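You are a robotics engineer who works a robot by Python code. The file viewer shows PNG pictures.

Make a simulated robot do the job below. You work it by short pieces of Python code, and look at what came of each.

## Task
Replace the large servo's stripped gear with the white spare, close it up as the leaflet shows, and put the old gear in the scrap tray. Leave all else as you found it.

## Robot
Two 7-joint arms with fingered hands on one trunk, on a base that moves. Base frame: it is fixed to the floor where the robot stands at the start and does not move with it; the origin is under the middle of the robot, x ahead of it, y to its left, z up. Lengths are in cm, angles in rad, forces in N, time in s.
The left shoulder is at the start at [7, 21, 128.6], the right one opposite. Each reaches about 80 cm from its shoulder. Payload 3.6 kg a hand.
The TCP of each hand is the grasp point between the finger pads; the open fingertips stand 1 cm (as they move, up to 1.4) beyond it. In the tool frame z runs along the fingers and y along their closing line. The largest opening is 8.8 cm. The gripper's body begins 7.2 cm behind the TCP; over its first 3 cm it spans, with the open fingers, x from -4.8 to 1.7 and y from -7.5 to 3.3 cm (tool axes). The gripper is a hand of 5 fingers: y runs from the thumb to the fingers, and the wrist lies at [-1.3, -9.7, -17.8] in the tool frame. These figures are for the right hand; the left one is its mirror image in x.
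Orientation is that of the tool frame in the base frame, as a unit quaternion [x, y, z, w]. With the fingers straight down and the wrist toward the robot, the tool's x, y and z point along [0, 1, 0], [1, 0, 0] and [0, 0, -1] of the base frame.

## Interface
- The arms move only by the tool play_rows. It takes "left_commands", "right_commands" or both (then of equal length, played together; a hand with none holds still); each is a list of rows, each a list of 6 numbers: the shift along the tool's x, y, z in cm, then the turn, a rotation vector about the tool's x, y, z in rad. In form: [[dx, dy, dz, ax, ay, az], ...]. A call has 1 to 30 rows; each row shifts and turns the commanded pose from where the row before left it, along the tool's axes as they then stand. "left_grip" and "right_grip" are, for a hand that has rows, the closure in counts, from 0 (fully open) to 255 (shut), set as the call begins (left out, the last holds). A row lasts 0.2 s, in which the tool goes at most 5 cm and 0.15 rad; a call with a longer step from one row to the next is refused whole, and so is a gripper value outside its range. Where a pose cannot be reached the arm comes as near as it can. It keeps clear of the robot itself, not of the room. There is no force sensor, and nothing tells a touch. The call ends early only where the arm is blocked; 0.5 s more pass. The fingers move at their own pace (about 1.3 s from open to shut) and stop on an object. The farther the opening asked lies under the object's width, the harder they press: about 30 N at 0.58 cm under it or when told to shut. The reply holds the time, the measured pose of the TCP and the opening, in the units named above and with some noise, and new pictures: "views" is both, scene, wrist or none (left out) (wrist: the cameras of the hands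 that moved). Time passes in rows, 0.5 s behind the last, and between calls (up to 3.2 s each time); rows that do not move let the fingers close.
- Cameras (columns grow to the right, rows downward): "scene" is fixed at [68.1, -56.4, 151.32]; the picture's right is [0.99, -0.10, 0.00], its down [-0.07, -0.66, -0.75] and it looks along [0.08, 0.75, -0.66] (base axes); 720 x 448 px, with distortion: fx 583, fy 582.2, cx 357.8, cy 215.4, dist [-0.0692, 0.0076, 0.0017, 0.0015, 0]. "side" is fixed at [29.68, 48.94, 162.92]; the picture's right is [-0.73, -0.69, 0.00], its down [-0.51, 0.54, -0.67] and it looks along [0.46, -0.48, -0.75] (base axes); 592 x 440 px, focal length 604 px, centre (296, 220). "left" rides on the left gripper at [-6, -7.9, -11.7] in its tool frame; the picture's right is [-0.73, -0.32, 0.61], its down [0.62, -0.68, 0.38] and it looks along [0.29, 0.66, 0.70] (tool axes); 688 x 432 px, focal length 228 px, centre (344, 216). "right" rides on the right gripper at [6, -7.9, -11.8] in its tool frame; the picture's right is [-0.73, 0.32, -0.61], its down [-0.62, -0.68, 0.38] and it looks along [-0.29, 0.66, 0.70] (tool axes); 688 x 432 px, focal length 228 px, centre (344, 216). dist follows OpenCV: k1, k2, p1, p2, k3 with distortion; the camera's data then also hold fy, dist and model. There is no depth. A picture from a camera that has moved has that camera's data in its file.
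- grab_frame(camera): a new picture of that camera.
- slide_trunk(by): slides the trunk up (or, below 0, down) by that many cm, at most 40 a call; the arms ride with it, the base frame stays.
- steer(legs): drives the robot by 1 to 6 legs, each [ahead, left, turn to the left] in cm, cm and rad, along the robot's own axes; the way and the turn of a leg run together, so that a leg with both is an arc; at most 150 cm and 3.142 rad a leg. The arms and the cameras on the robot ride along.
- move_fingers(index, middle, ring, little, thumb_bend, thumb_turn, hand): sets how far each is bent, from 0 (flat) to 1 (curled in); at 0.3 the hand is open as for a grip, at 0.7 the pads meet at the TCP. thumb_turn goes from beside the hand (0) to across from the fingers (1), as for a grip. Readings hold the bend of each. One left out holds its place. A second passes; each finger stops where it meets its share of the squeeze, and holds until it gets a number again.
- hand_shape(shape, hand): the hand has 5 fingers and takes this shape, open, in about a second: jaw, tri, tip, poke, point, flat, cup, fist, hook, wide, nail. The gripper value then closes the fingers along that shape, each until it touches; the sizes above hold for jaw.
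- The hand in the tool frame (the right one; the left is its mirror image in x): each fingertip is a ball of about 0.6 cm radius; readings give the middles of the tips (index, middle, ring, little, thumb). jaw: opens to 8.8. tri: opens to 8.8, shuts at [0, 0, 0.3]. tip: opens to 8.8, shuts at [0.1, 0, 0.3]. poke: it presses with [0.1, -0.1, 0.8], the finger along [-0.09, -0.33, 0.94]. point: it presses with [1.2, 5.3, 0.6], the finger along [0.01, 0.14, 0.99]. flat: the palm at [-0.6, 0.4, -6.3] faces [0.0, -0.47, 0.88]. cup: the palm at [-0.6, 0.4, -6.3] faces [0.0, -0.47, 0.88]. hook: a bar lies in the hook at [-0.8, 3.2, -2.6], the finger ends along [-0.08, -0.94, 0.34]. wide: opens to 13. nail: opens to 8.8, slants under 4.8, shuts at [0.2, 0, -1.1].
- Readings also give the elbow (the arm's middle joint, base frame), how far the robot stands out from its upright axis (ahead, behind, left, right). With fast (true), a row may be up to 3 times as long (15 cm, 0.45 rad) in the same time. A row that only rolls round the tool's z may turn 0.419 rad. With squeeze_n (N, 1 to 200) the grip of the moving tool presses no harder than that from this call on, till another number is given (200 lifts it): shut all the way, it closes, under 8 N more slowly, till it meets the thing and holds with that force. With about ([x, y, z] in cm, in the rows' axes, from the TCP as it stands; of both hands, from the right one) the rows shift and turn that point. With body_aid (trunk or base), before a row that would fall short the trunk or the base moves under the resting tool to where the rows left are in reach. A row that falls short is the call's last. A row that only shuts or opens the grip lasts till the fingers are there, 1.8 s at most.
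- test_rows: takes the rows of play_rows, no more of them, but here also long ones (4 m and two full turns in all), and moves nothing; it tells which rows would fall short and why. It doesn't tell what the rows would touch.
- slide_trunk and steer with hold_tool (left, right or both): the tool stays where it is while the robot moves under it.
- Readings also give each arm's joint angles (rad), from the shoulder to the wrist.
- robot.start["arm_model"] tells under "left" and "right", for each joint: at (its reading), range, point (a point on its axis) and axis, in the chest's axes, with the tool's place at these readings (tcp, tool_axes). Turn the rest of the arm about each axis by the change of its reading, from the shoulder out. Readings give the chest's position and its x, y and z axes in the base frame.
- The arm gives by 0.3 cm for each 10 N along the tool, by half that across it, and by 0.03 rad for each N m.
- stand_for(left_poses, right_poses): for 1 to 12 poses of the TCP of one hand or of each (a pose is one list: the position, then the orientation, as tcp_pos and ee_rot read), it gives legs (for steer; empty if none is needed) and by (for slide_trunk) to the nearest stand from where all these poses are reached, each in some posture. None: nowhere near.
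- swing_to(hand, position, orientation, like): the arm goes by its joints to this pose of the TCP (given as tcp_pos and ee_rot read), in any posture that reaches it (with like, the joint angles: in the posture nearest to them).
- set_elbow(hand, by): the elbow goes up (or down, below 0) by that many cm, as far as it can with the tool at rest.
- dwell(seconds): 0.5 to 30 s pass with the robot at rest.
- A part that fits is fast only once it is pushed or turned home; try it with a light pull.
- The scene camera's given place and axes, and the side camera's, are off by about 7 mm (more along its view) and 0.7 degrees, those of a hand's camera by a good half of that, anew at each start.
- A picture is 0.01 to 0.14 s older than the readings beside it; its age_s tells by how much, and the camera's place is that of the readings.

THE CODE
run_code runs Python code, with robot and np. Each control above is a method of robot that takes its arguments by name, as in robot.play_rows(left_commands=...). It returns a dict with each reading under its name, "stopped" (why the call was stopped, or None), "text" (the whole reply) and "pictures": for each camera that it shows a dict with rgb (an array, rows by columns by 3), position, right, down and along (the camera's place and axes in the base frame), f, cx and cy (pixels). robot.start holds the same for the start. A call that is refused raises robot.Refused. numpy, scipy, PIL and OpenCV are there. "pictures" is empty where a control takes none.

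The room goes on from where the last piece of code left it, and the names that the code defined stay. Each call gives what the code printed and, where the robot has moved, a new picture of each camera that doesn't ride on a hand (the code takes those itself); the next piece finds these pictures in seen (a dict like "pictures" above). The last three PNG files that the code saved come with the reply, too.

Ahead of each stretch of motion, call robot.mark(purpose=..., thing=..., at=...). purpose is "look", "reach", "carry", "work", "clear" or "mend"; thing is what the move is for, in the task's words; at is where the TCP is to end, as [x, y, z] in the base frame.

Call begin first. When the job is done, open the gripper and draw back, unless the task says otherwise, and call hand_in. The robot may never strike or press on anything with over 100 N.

Request:
begin()

```text
The code runs in /workdir/runs/start0.
time: 0.0
left_tcp_pos: [38.22, 31.15, 102.86]
left_ee_rot: [0.707, 0.707, 0.0, 0.0]
left_grip_width: 8.76
left_shape: jaw
left_bend: [0.3, 0.3, 0.3, 0.3, 0.3, 0.97]
left_fingertips: [[-0.46, 4.88, 0.23], [0.93, 5.01, 0.32], [2.27, 4.94, 0.01], [3.61, 4.73, -1.6], [-0.06, -5.02, 0.11]]
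left_joint angles: [-0.553, 1.307, 0.312, 2.468, 0.749, -1.147, 0.883]
left_elbow: [5.66, 51.15, 120.89]
right_tcp_pos: [56.82, -1.81, 103.92]
right_ee_rot: [0.707, 0.707, -0.002, 0.0]
right_grip_width: 8.74
right_shape: jaw
right_bend: [0.3, 0.3, 0.3, 0.3, 0.3, 0.97]
right_fingertips: [[0.49, 4.97, 0.25], [-0.93, 4.99, 0.28], [-2.34, 5.02, -0.02], [-3.52, 4.76, -1.65], [0.02, -5.07, 0.02]]
right_joint angles: [1.333, 0.396, -1.484, 1.682, -2.412, 1.408, -1.82]
right_elbow: [35.86, -30.18, 121.59]
trunk travel left (down, up): [-82.2, 11.8]
robot x, y, heading: [0.19, -0.0, 0.001]
stands out: [63.2, 26.7, 58.5, 36.2]
chest position: [0.33, 0.22, 128.67]
chest axes: [[1.0, 0.0, -0.0023], [0.0, 1.0, -0.0011], [0.0023, 0.0011, 1.0]]
at 0 s; pictures: scene, side
```

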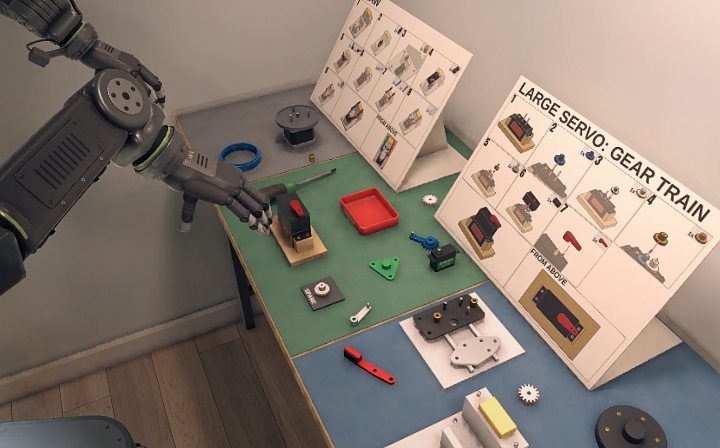

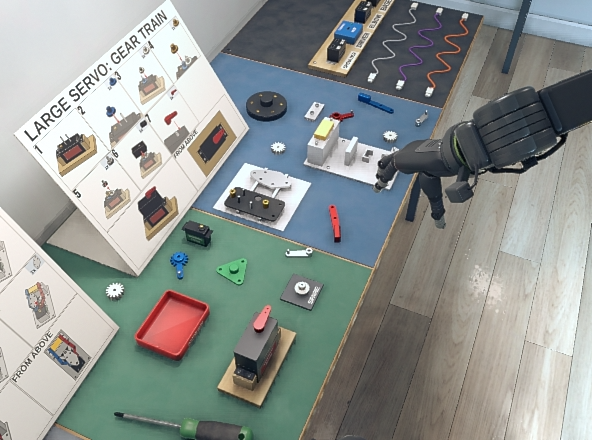

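```python
import numpy as np, cv2, json
from PIL import Image
st=robot.start
print(st.keys())
for k,p in st['pictures'].items():
    print(k,{a:(b if a!='rgb' else b.shape) for a,b in p.items()})
print(st['arm_model'])
def crop(p,x0,y0,x1,y1,s,name):
    im=p['rgb'] if isinstance(p,dict) else p
    c=cv2.resize(im[y0:y1,x0:x1],None,fx=s,fy=s,interpolation=cv2.INTER_CUBIC)
    Image.fromarray(c).save(name)
crop(st['pictures']['scene'],430,70,720,400,4,'a.png')
crop(st['pictures']['side'],0,0,260,280,4,'b.png')
crop(st['pictures']['side'],90,210,350,440,5,'c.png')
```

```text
dict_keys(['stopped', 'text', 'time', 'left_tcp_pos', 'left_ee_rot', 'left_grip_width', 'left_shape', 'left_bend', 'left_fingertips', 'left_joint angles', 'left_elbow', 'right_tcp_pos', 'right_ee_rot', 'right_grip_width', 'right_shape', 'right_bend', 'right_fingertips', 'right_joint angles', 'right_elbow', 'trunk travel left (down, up)', 'robot x, y, heading', 'stands out', 'chest position', 'chest axes', 'pictures', 'arm_model'])
scene {'position': array([ 68.1 , -56.4 , 151.32]), 'right': array([ 0.9947, -0.1029,  0.    ]), 'down': array([-0.0678, -0.6558, -0.7519]), 'along': array([ 0.0774,  0.7479, -0.6593]), 'f': 583.0, 'cx': 357.8, 'cy': 215.4, 'fy': 582.2, 'dist': array([-0.0692,  0.0076,  0.0017,  0.0015,  0.    ]), 'model': 'radial', 'age_s': 0.109, 'rgb': (448, 720, 3)}
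right {'position': array([ 48.9 ,   4.23, 115.69]), 'right': array([ 0.3222, -0.7259,  0.6077]), 'down': array([-0.6823, -0.623 , -0.3825]), 'along': array([ 0.6562, -0.2914, -0.696 ]), 'f': 228.5, 'cx': 344.0, 'cy': 216.0, 'age_s': 0.095, 'rgb': (432, 688, 3)}
left {'position': array([ 30.25,  25.21, 114.47]), 'right': array([-0.3232, -0.7263, -0.6066]), 'down': array([-0.6826,  0.6228, -0.382 ]), 'along': array([ 0.6554,  0.2907, -0.6971]), 'f': 228.5, 'cx': 344.0, 'cy': 216.0, 'age_s': 0.112, 'rgb': (432, 688, 3)}
side {'position': array([ 29.68,  48.94, 162.92]), 'right': array([-0.7265, -0.6872,  0.    ]), 'down': array([-0.5126,  0.5419, -0.666 ]), 'along': array([ 0.4577, -0.4839, -0.7459]), 'f': 604.4, 'cx': 296.0, 'cy': 220.0, 'age_s': 0.1, 'rgb': (440, 592, 3)}
{'left': {'at': [-0.55309, 1.30708, 0.31329, 2.4679, 0.74822, -1.14598, 0.88366], 'range': [[-1.15192, 2.96706], [-0.40143, 2.56563], [-2.56563, 2.56563], [0.03491, 2.51327], [-2.86234, 2.86234], [-1.41372, 1.41372], [-3.00197, 3.00197]], 'point': [[6.7, 14.09, 0.05], [6.7, 20.88, 0.05], [5.45, 29.77, -1.98], [5.33, 50.74, -7.44], [13.89, 46.11, -8.21], [27.95, 32.17, -7.8], [31.27, 32.17, -12.18]], 'axis': [[0.0, -1.0, -0.0011], [0.8521, 0.0006, -0.5234], [0.1364, -0.9657, 0.221], [-0.2181, -0.2469, -0.9442], [-0.7095, 0.7044, -0.0203], [-0.6157, -0.6337, -0.4682], [-0.6047, -0.001, 0.7965]], 'slides': [False, False, False, False, False, False, False], 'tcp': [37.7, 30.93, -25.55], 'tool_axes': [[0.0, 1.0, 0.0013], [1.0, 0.0, 0.0036], [0.0036, 0.0013, -1.0]]}, 'right': {'at': [1.33413, 0.39602, -1.48405, 1.6825, -2.41205, 1.40883, -1.81985], 'range': [[-1.15192, 2.96706], [-0.40143, 2.56563], [-2.56563, 2.56563], [0.03491, 2.51327], [-2.86234, 2.86234], [-1.41372, 1.41372], [-3.00197, 3.00197]], 'point':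 [[6.7, -14.38, 0.01], [6.7, -21.18, 0.01], [14.96, -24.72, -1.97], [35.38, -30.33, -6.59], [40.82, -22.23, -7.03], [46.59, -3.29, -6.63], [49.91, -3.29, -11.01]], 'axis': [[0.0, -1.0, -0.0011], [-0.2322, 0.0011, -0.9727], [0.8974, -0.3855, -0.2146], [0.1988, -0.081, 0.9767], [0.2913, 0.9564, 0.02], [-0.7719, 0.2474, -0.5857], [0.6047, 0.001, -0.7965]], 'slides': [False, False, False, False, False, False, False], 'tcp': [56.34, -2.01, -24.38], 'tool_axes': [[0.0001, 1.0, 0.0013], [1.0, -0.0001, 0.0036], [0.0036, 0.0013, -1.0]]}}
at 0 s; pictures: a.png, b.png, c.png
```

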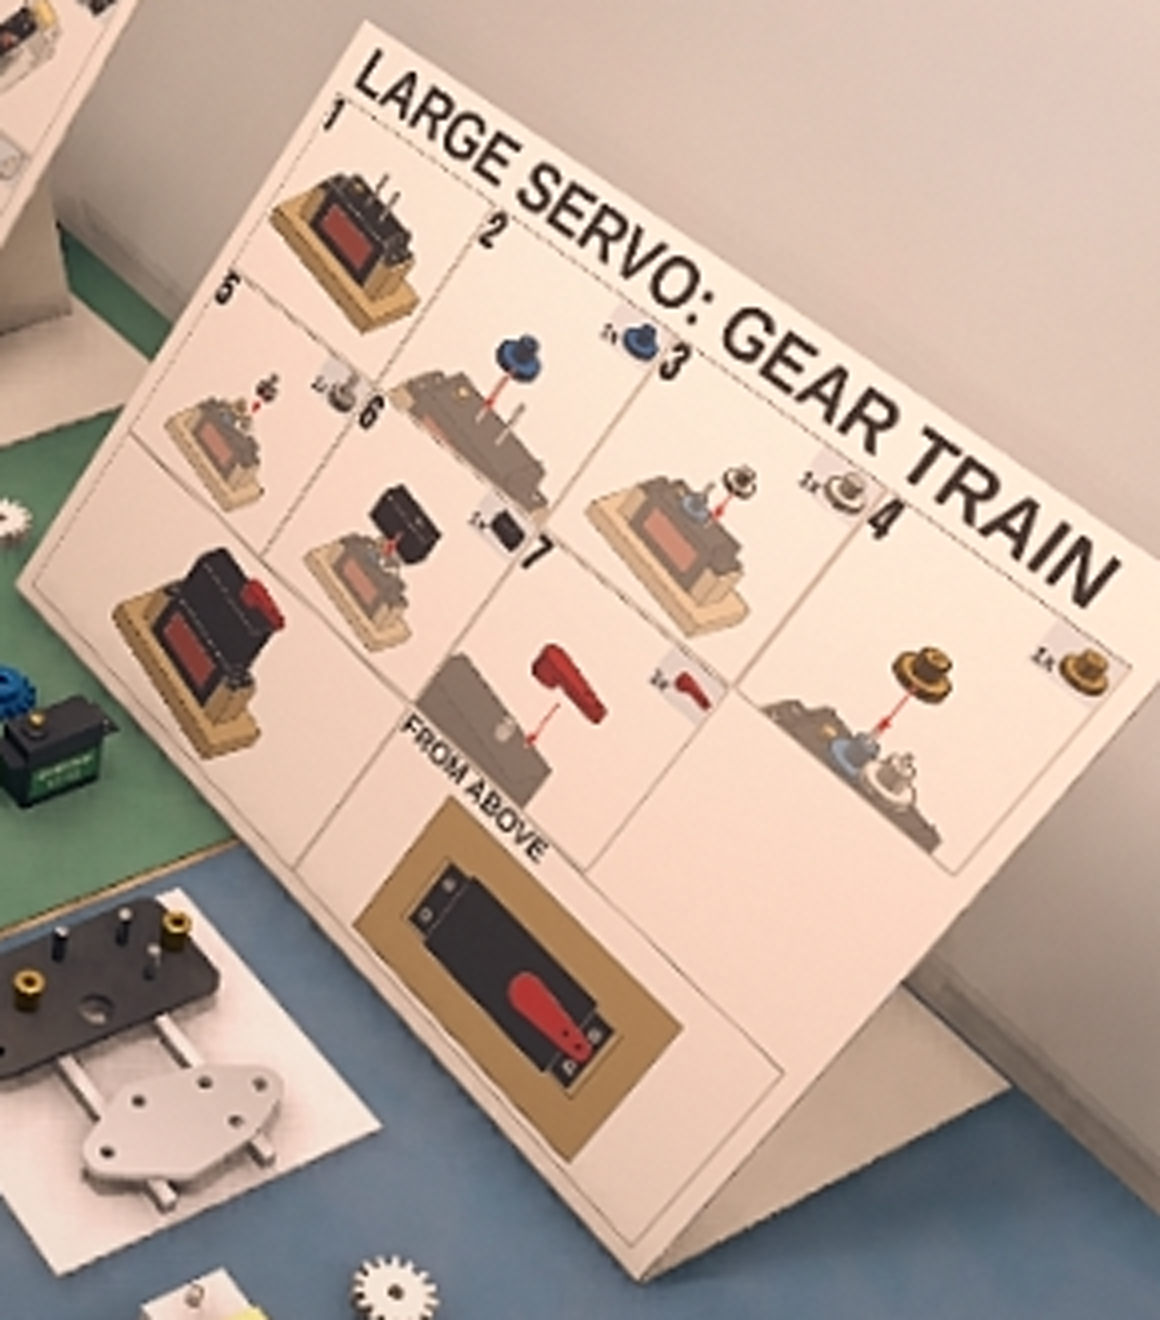

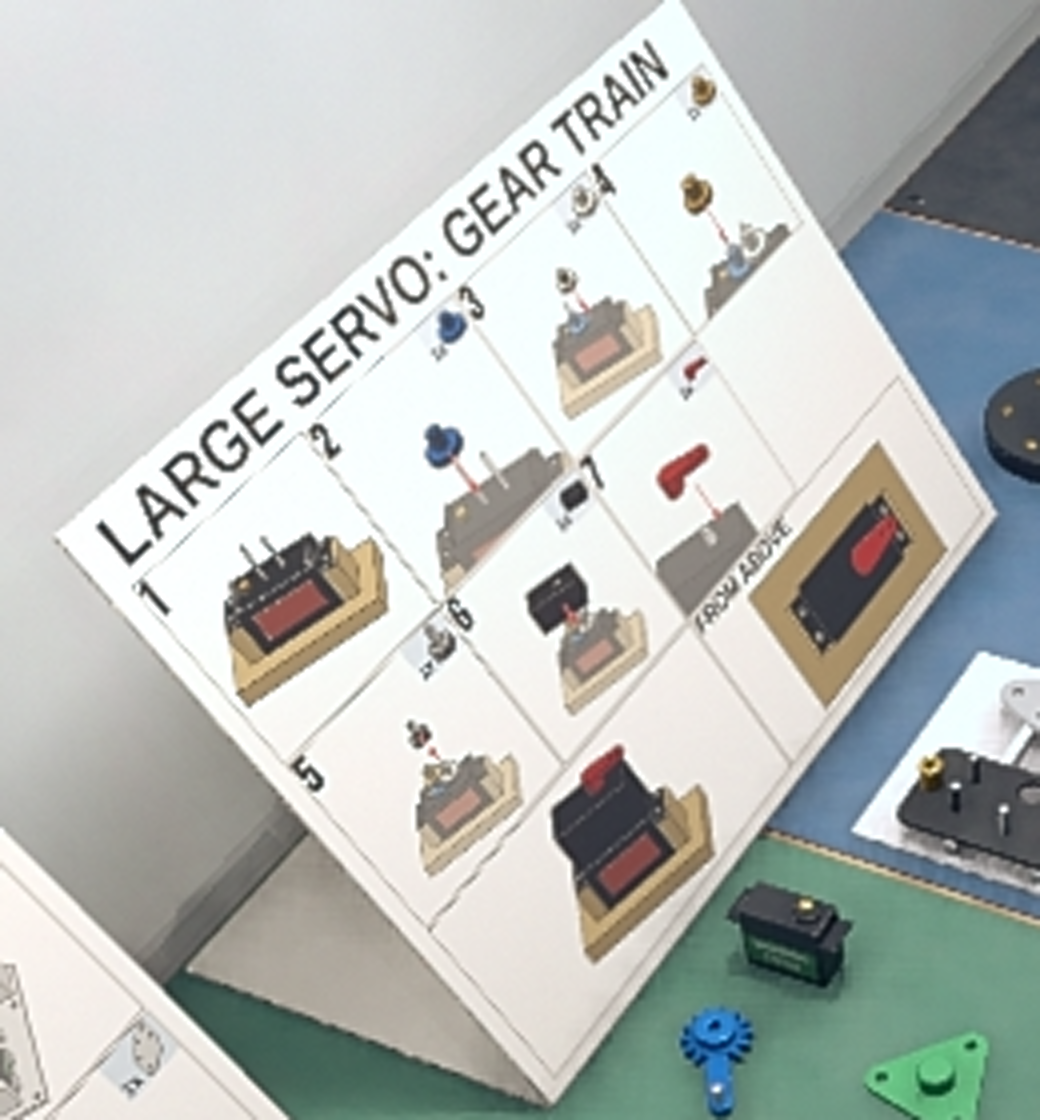

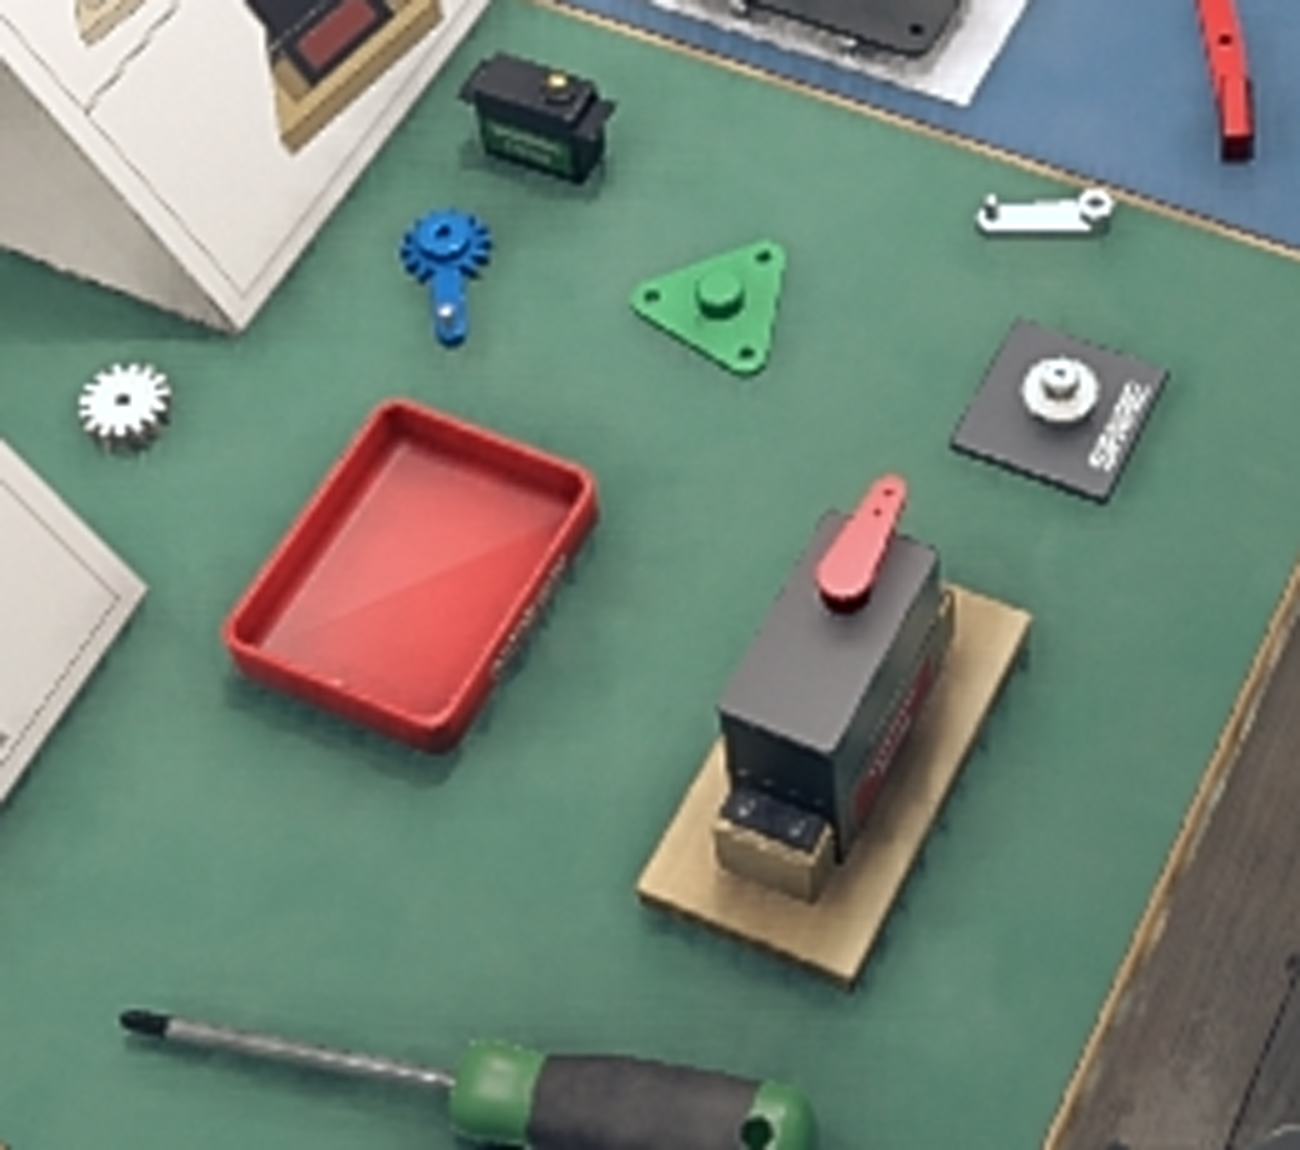

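```python
crop(st['pictures']['right'],0,0,688,432,2,'a.png')
crop(st['pictures']['left'],0,0,688,432,2,'b.png')
crop(st['pictures']['scene'],230,150,470,340,5,'c.png')
```

```text
at 0 s; pictures: a.png, b.png, c.png
```

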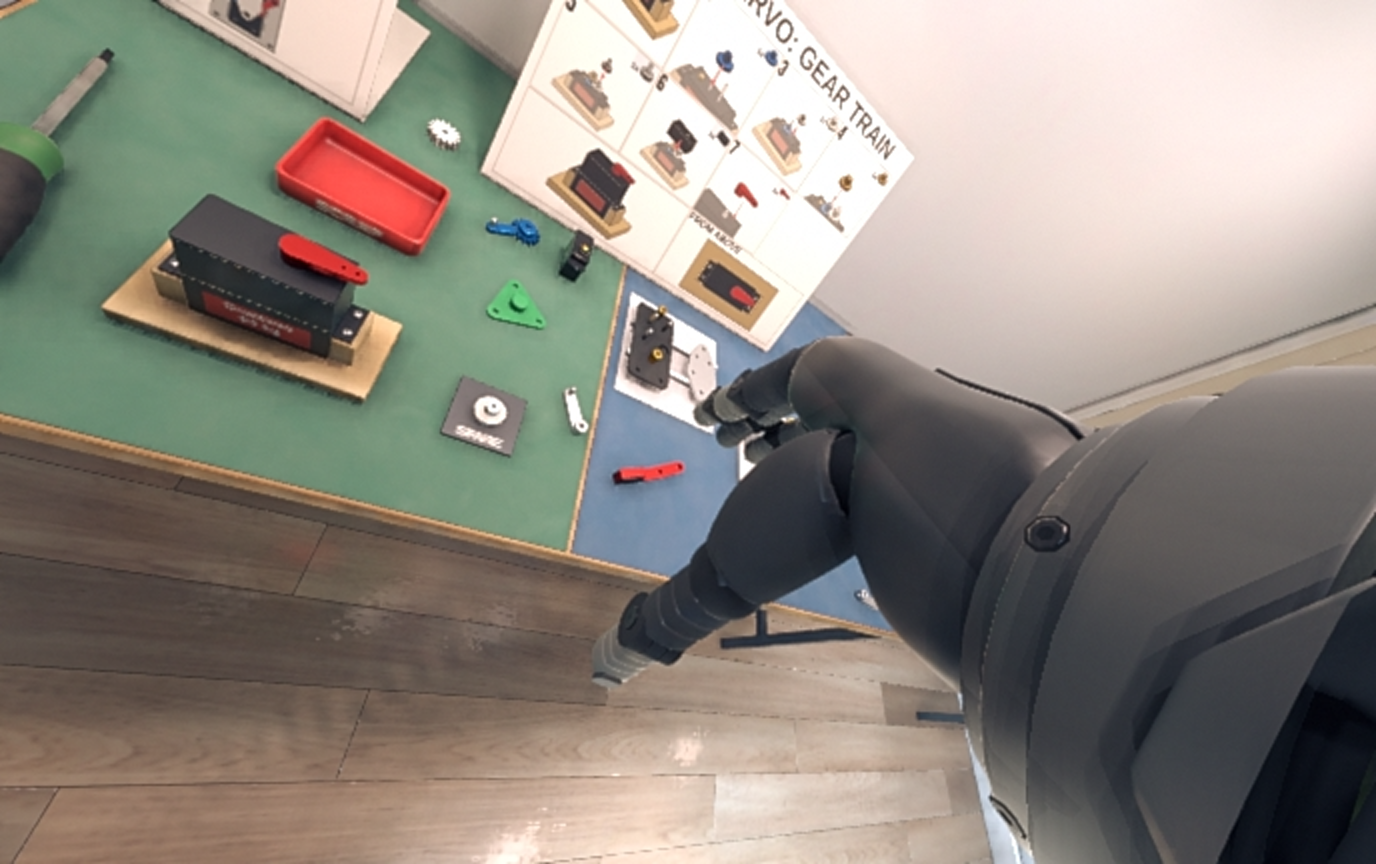

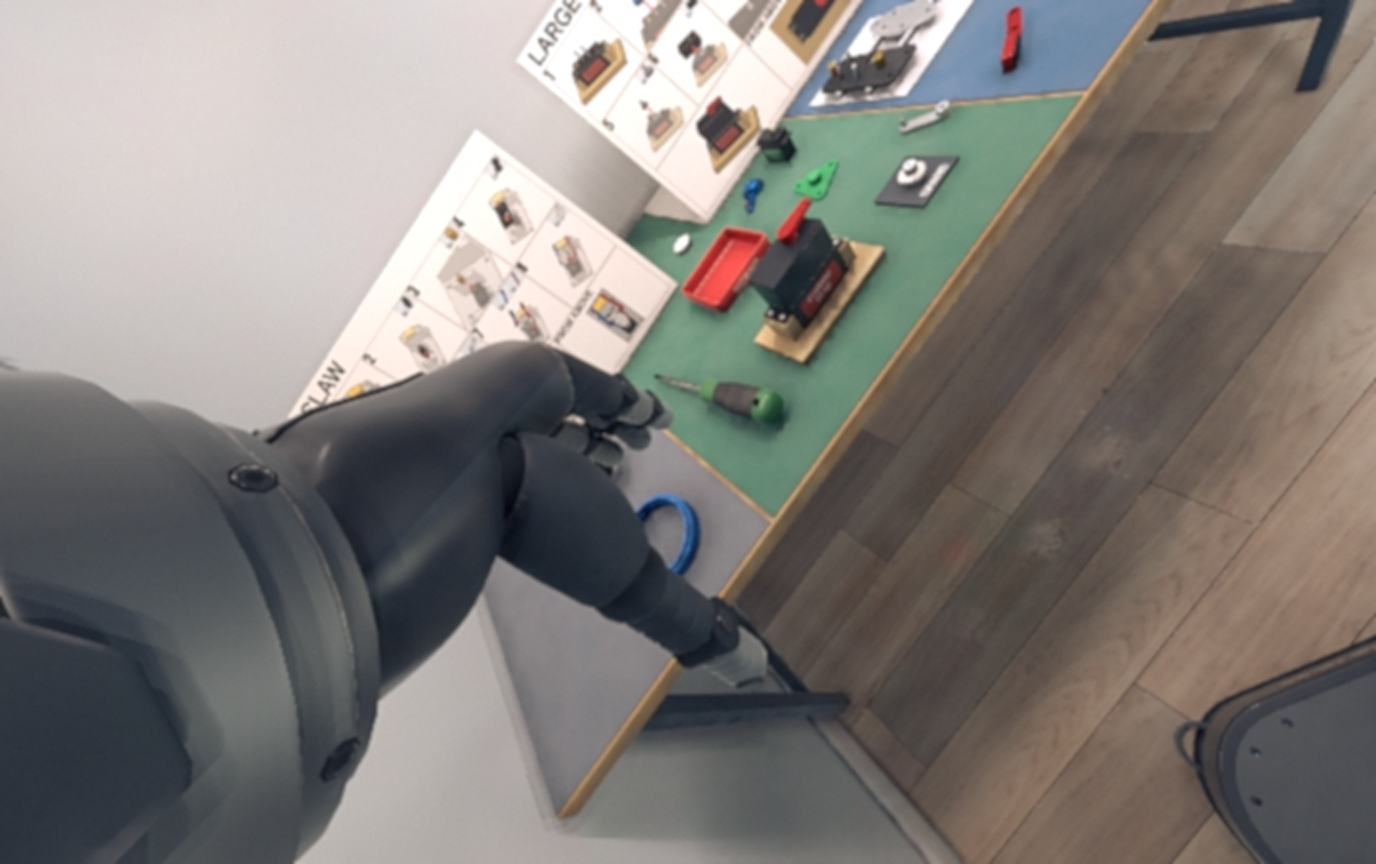

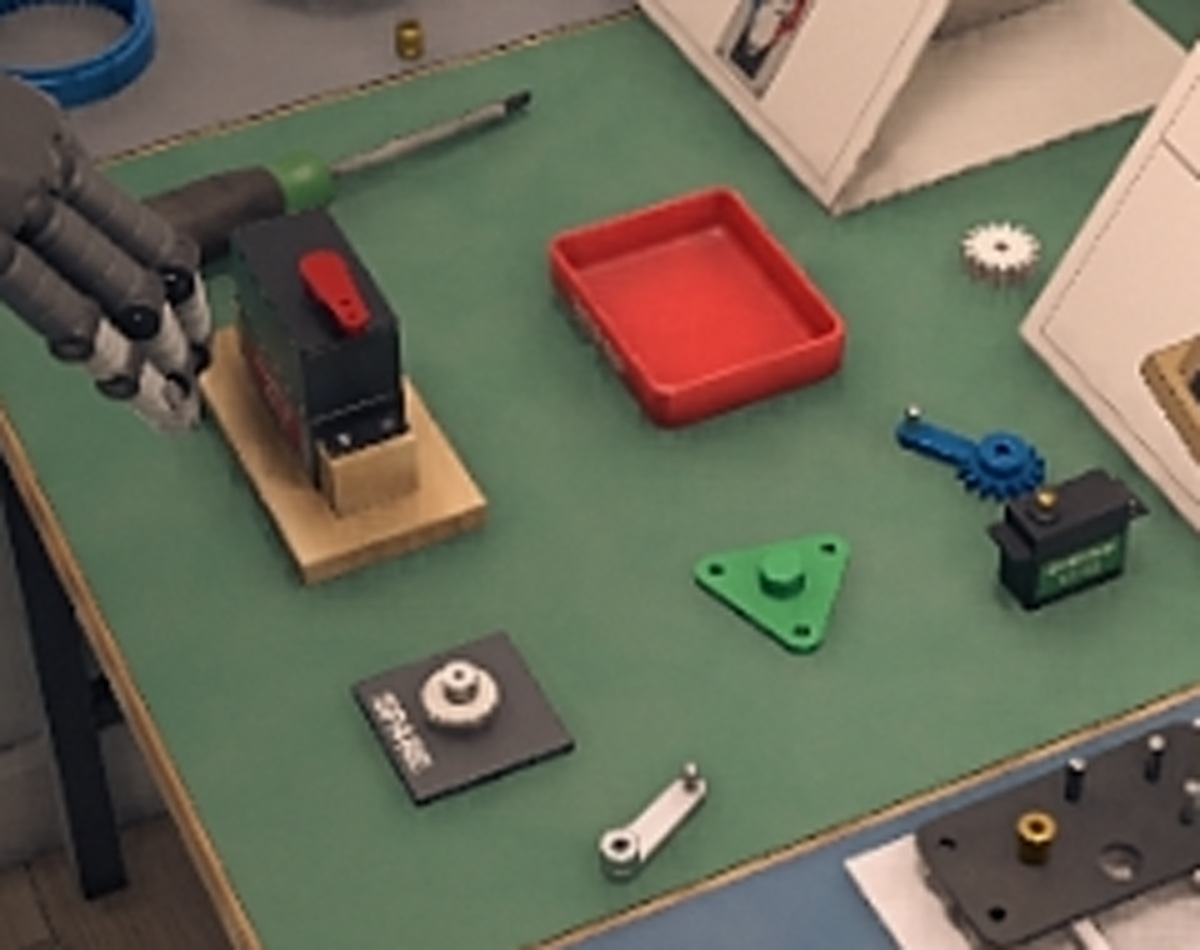

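```python
from scipy.spatial.transform import Rotation as R
from scipy.optimize import least_squares
import pickle, time
r=robot.grab_frame(camera='side')
print(r.keys()); print(r['text'])
def avg(cam,n=6):
    ims=[];ps=[]
    for i in range(n):
        r=robot.grab_frame(camera=cam); p=r['pictures'][cam]; ims.append(p['rgb'].astype(np.float32)); ps.append(p)
    q=dict(ps[-1]); 
    q['rgbf']=np.mean(ims,0); q['rgb']=np.clip(q['rgbf']+.5,0,255).astype(np.uint8)
    for k in ['position','right','down','along']:
        q[k]=np.mean([p[k] for p in ps],0)
    q['cam']=cam
    return q
t0=time.time()
P0={c:avg(c,6) for c in ['scene','side','left','right']}
print(time.time()-t0)
for c in P0: print(c,P0[c]['position'])
```

```text
dict_keys(['stopped', 'text', 'taken', 'pictures'])
taken
9.288259267807007
scene [ 68.1  -56.4  151.32]
side [ 29.68  48.94 162.92]
left [ 30.25  25.21 114.47]
right [ 48.9    4.23 115.69]
at 0 s; pictures: none, as the robot has not moved
```

```python
from PIL import ImageDraw, ImageFont
def K_of(p):
    return np.array([[p['f'],0,p['cx']],[0,p.get('fy',p['f']),p['cy']],[0,0,1.]])
def Rc(p): 
    M=np.array([p['right'],p['down'],p['along']]); U,_,V=np.linalg.svd(M); return U@V
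def proj(p,X):
    X=np.atleast_2d(np.array(X,float)); c=(X-p['position'])@Rc(p).T
    x=c[:,0]/c[:,2]; y=c[:,1]/c[:,2]
    if 'dist' in p:
        k1,k2,p1,p2,k3=p['dist']; r2=x*x+y*y; d=1+k1*r2+k2*r2*r2+k3*r2**3
        x,y=x*d+2*p1*x*y+p2*(r2+2*x*x), y*d+p1*(r2+2*y*y)+2*p2*x*y
    return np.stack([p['f']*x+p['cx'],p.get('fy',p['f'])*y+p['cy']],1)
def ray(p,uv):
    uv=np.array(uv,float).reshape(1,1,2)
    n=cv2.undistortPoints(uv,K_of(p),np.array(p.get('dist',np.zeros(5)),float)).reshape(2)
    d=np.array([n[0],n[1],1.])@Rc(p); return d/np.linalg.norm(d)
def onz(p,uv,z):
    d=ray(p,uv); return p['position']+d*(z-p['position'][2])/d[2]
def tri(obs):
    A=np.zeros((3,3));b=np.zeros(3)
    for p,uv in obs:
        d=ray(p,uv); M=np.eye(3)-np.outer(d,d); A+=M; b+=M@p['position']
    X=np.linalg.solve(A,b)
    s=least_squares(lambda X:np.concatenate([proj(p,X)[0]-uv for p,uv in obs]),X)
    return s.x,np.round(s.fun,1)
def gcrop(p,x0,y0,x1,y1,s,name=None,step=10,pts=None,gamma=1.0,lines=None,grid=True):
    # pixel centres at integer coordinates
    im=p['rgbf'] if 'rgbf' in p else p['rgb'].astype(np.float32)
    W,H=int((x1-x0)*s),int((y1-y0)*s)
    M=np.array([[1/s,0,x0],[0,1/s,y0]],float)
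    c=cv2.warpAffine(im,M,(W,H),flags=cv2.INTER_CUBIC|cv2.WARP_INVERSE_MAP)
    c=(np.clip(c/255,0,1)**gamma*255).astype(np.uint8)
    I=Image.fromarray(c); D=ImageDraw.Draw(I,'RGBA')
    if grid:
        for x in range(int(np.ceil(x0/step))*step,int(x1),step):
            D.line([((x-x0)*s,0),((x-x0)*s,8)],fill=(255,255,0,255)); D.text(((x-x0)*s+2,8),str(x),fill=(255,255,0,255))
            for y in range(int(np.ceil(y0/step))*step,int(y1),step):
                D.point([((x-x0)*s,(y-y0)*s)],fill=(255,255,0,255))
        for y in range(int(np.ceil(y0/step))*step,int(y1),step):
            D.line([(0,(y-y0)*s),(8,(y-y0)*s)],fill=(255,255,0,255)); D.text((10,(y-y0)*s-4),str(y),fill=(255,255,0,255))
    if pts is not None:
        for u,v in pts:
            a,b=(u-x0)*s,(v-y0)*s; D.line([(a-4,b),(a+4,b)],fill=(0,255,255,255)); D.line([(a,b-4),(a,b+4)],fill=(0,255,255,255))
    if lines is not None:
        for L in lines:
            D.line([((u-x0)*s,(v-y0)*s) for u,v in L],fill=(0,255,255,170),width=1)
    if name: I.save(name)
    return I
gcrop(P0['side'],205,265,335,415,8,'a.png',gamma=.8)
gcrop(P0['scene'],255,180,385,330,8,'b.png',gamma=.8)
gcrop(P0['right'],40,80,280,240,5,'c.png',gamma=.8)
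```

```text
at 0 s; pictures: a.png, b.png, c.png
```

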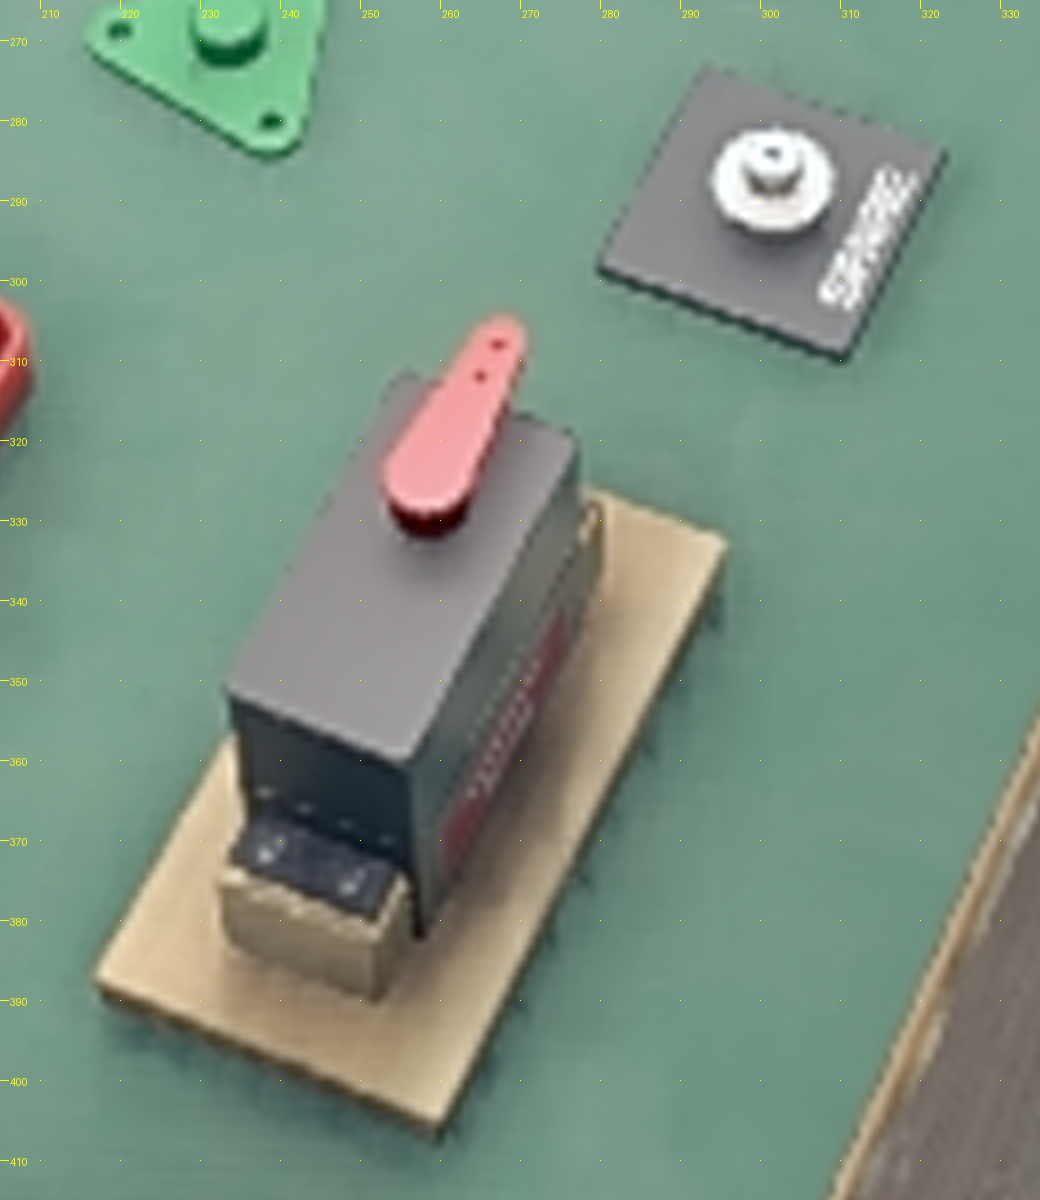

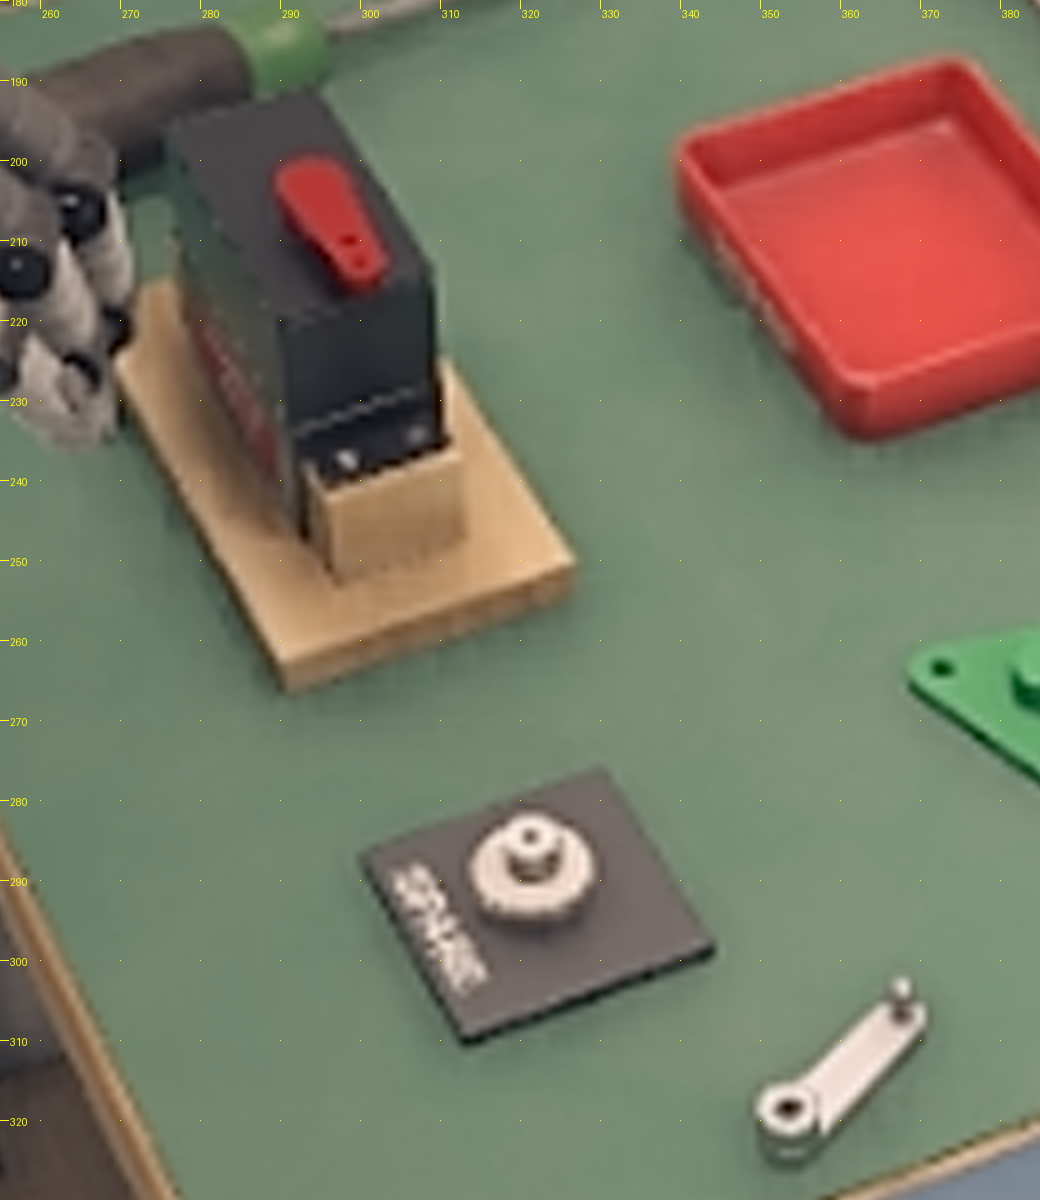

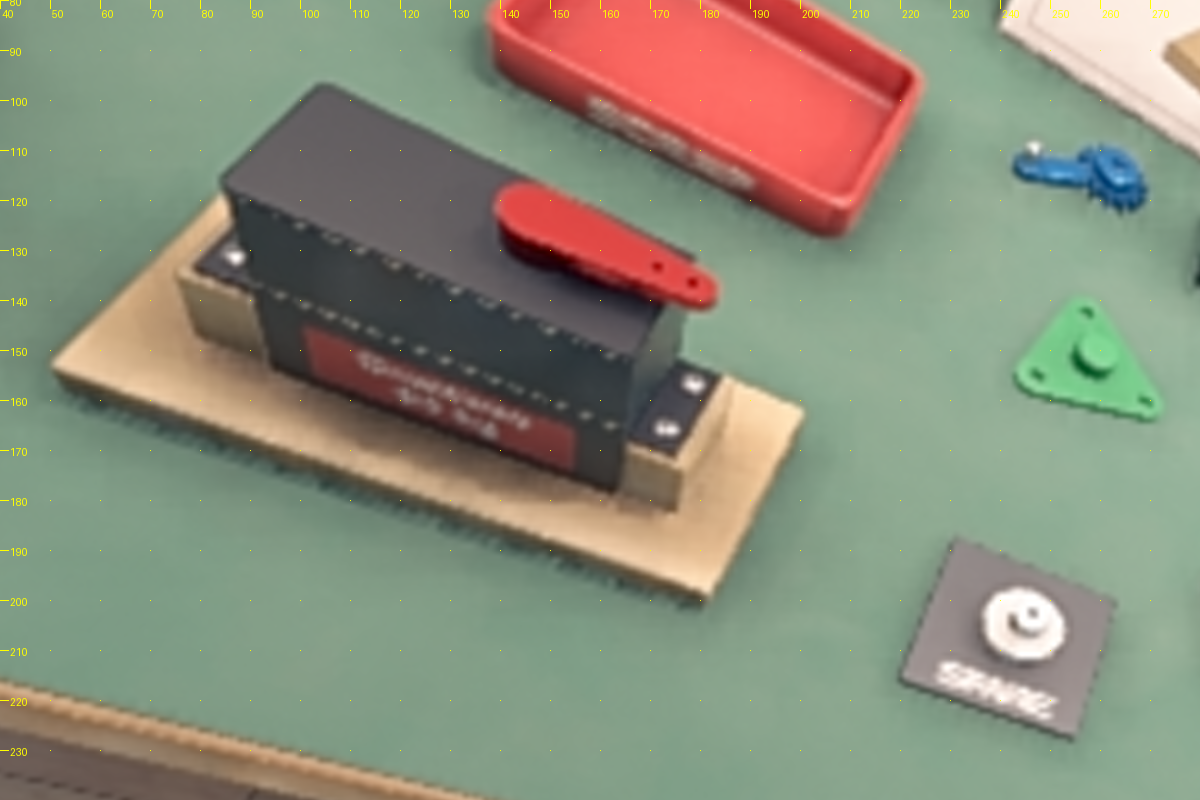

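```python
gcrop(P0['left'],320,30,500,200,6,'a.png',gamma=.8)
gcrop(P0['side'],90,190,350,330,5,'b.png',gamma=.8)
gcrop(P0['scene'],330,150,500,350,6,'c.png',gamma=.8)
```

```text
at 0 s; pictures: a.png, b.png, c.png
```

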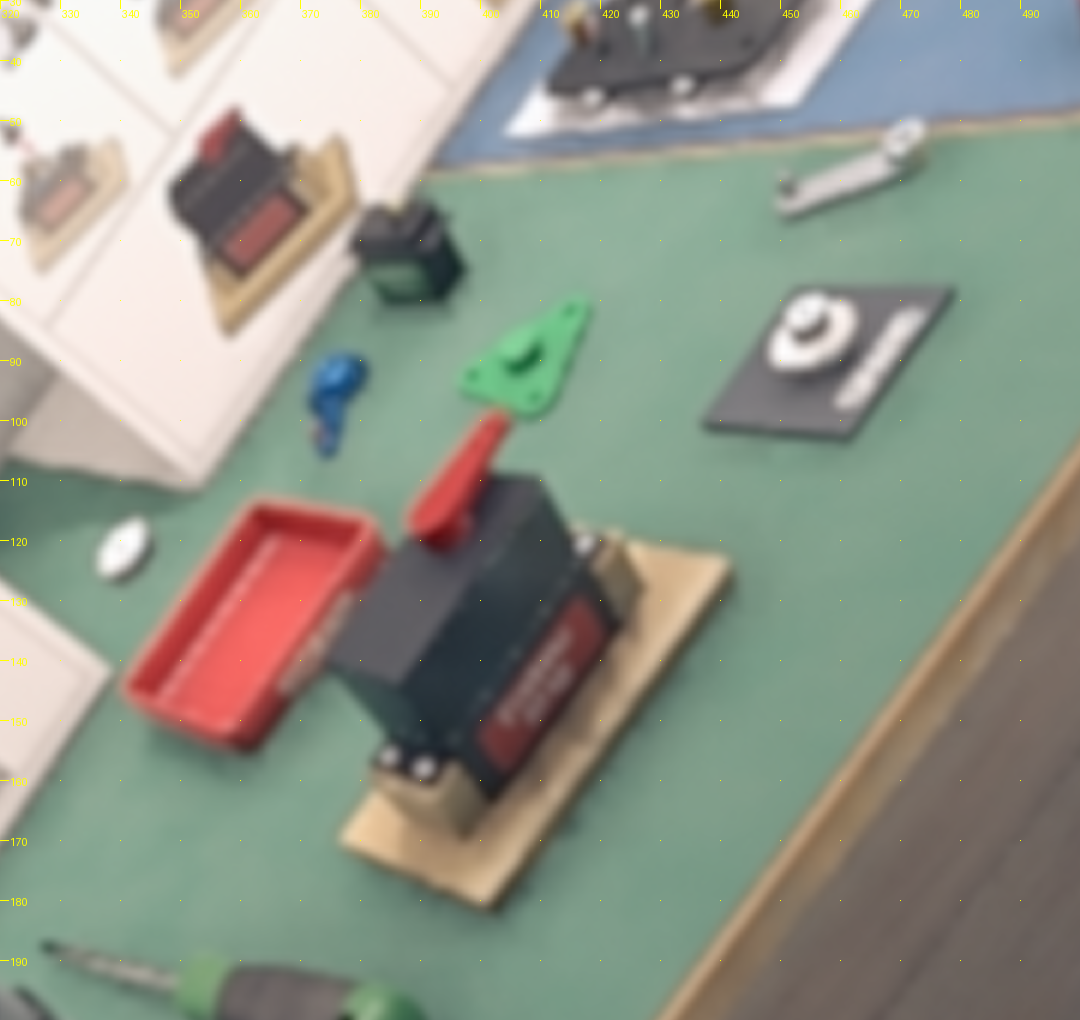

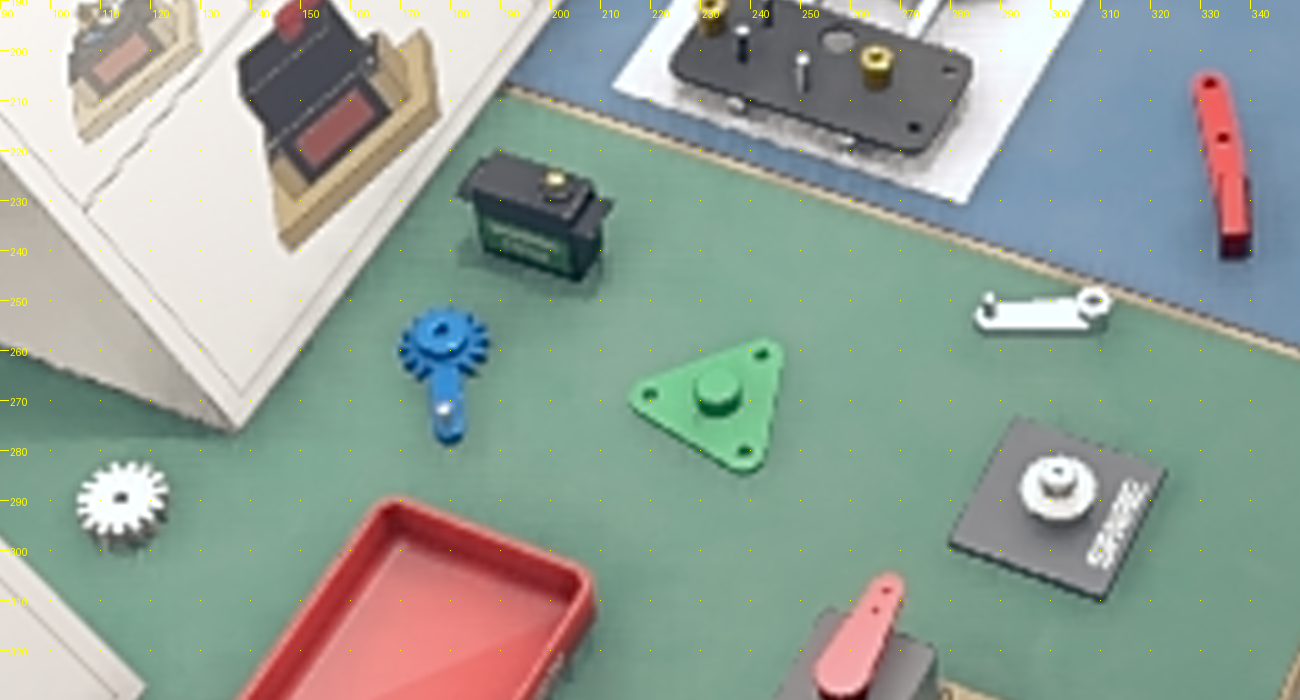

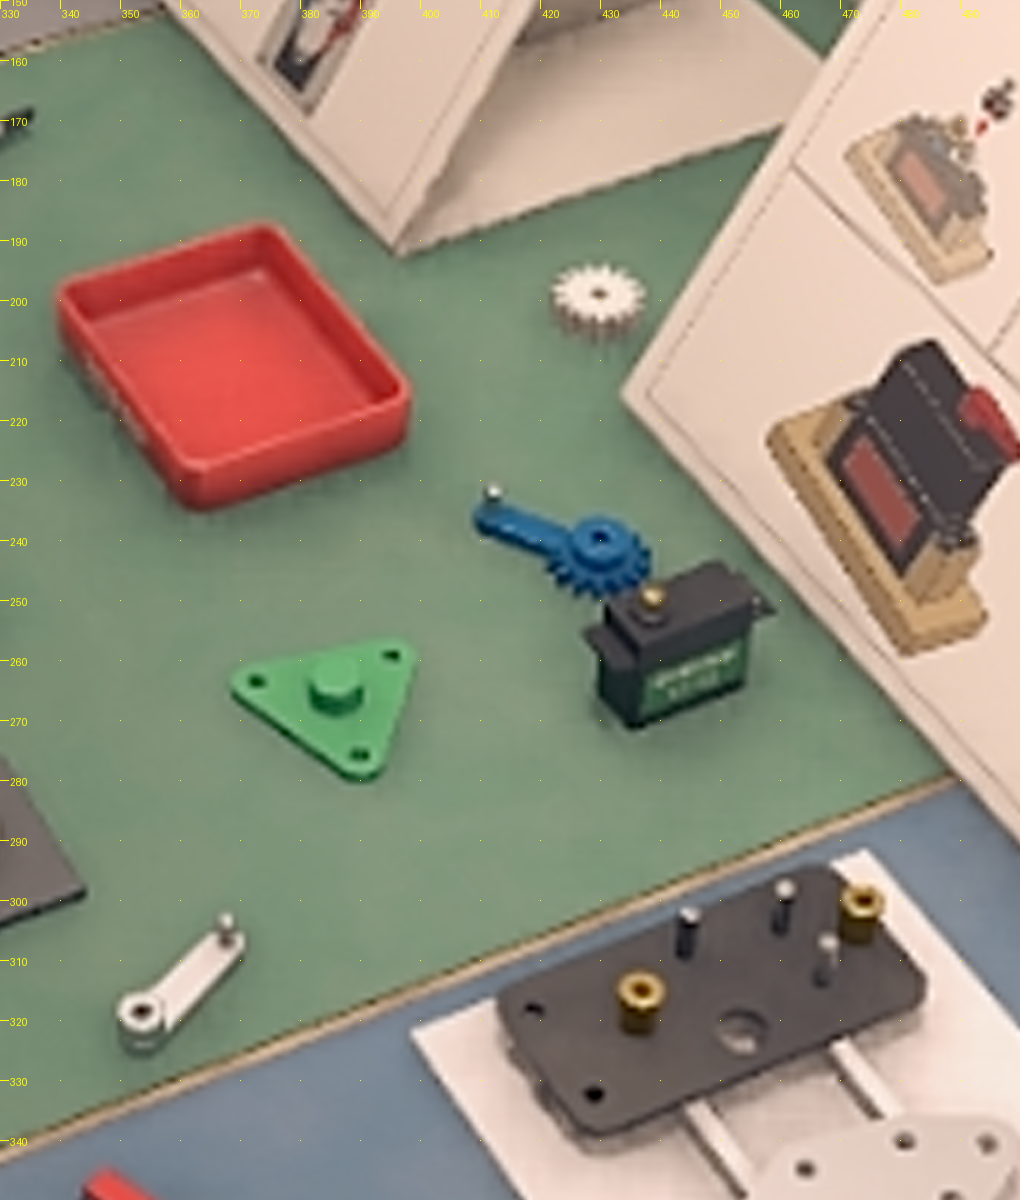

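```python
gcrop(P0['right'],130,30,360,250,5,'a.png',gamma=.8)
```

```text
at 0 s; pictures: a.png
```

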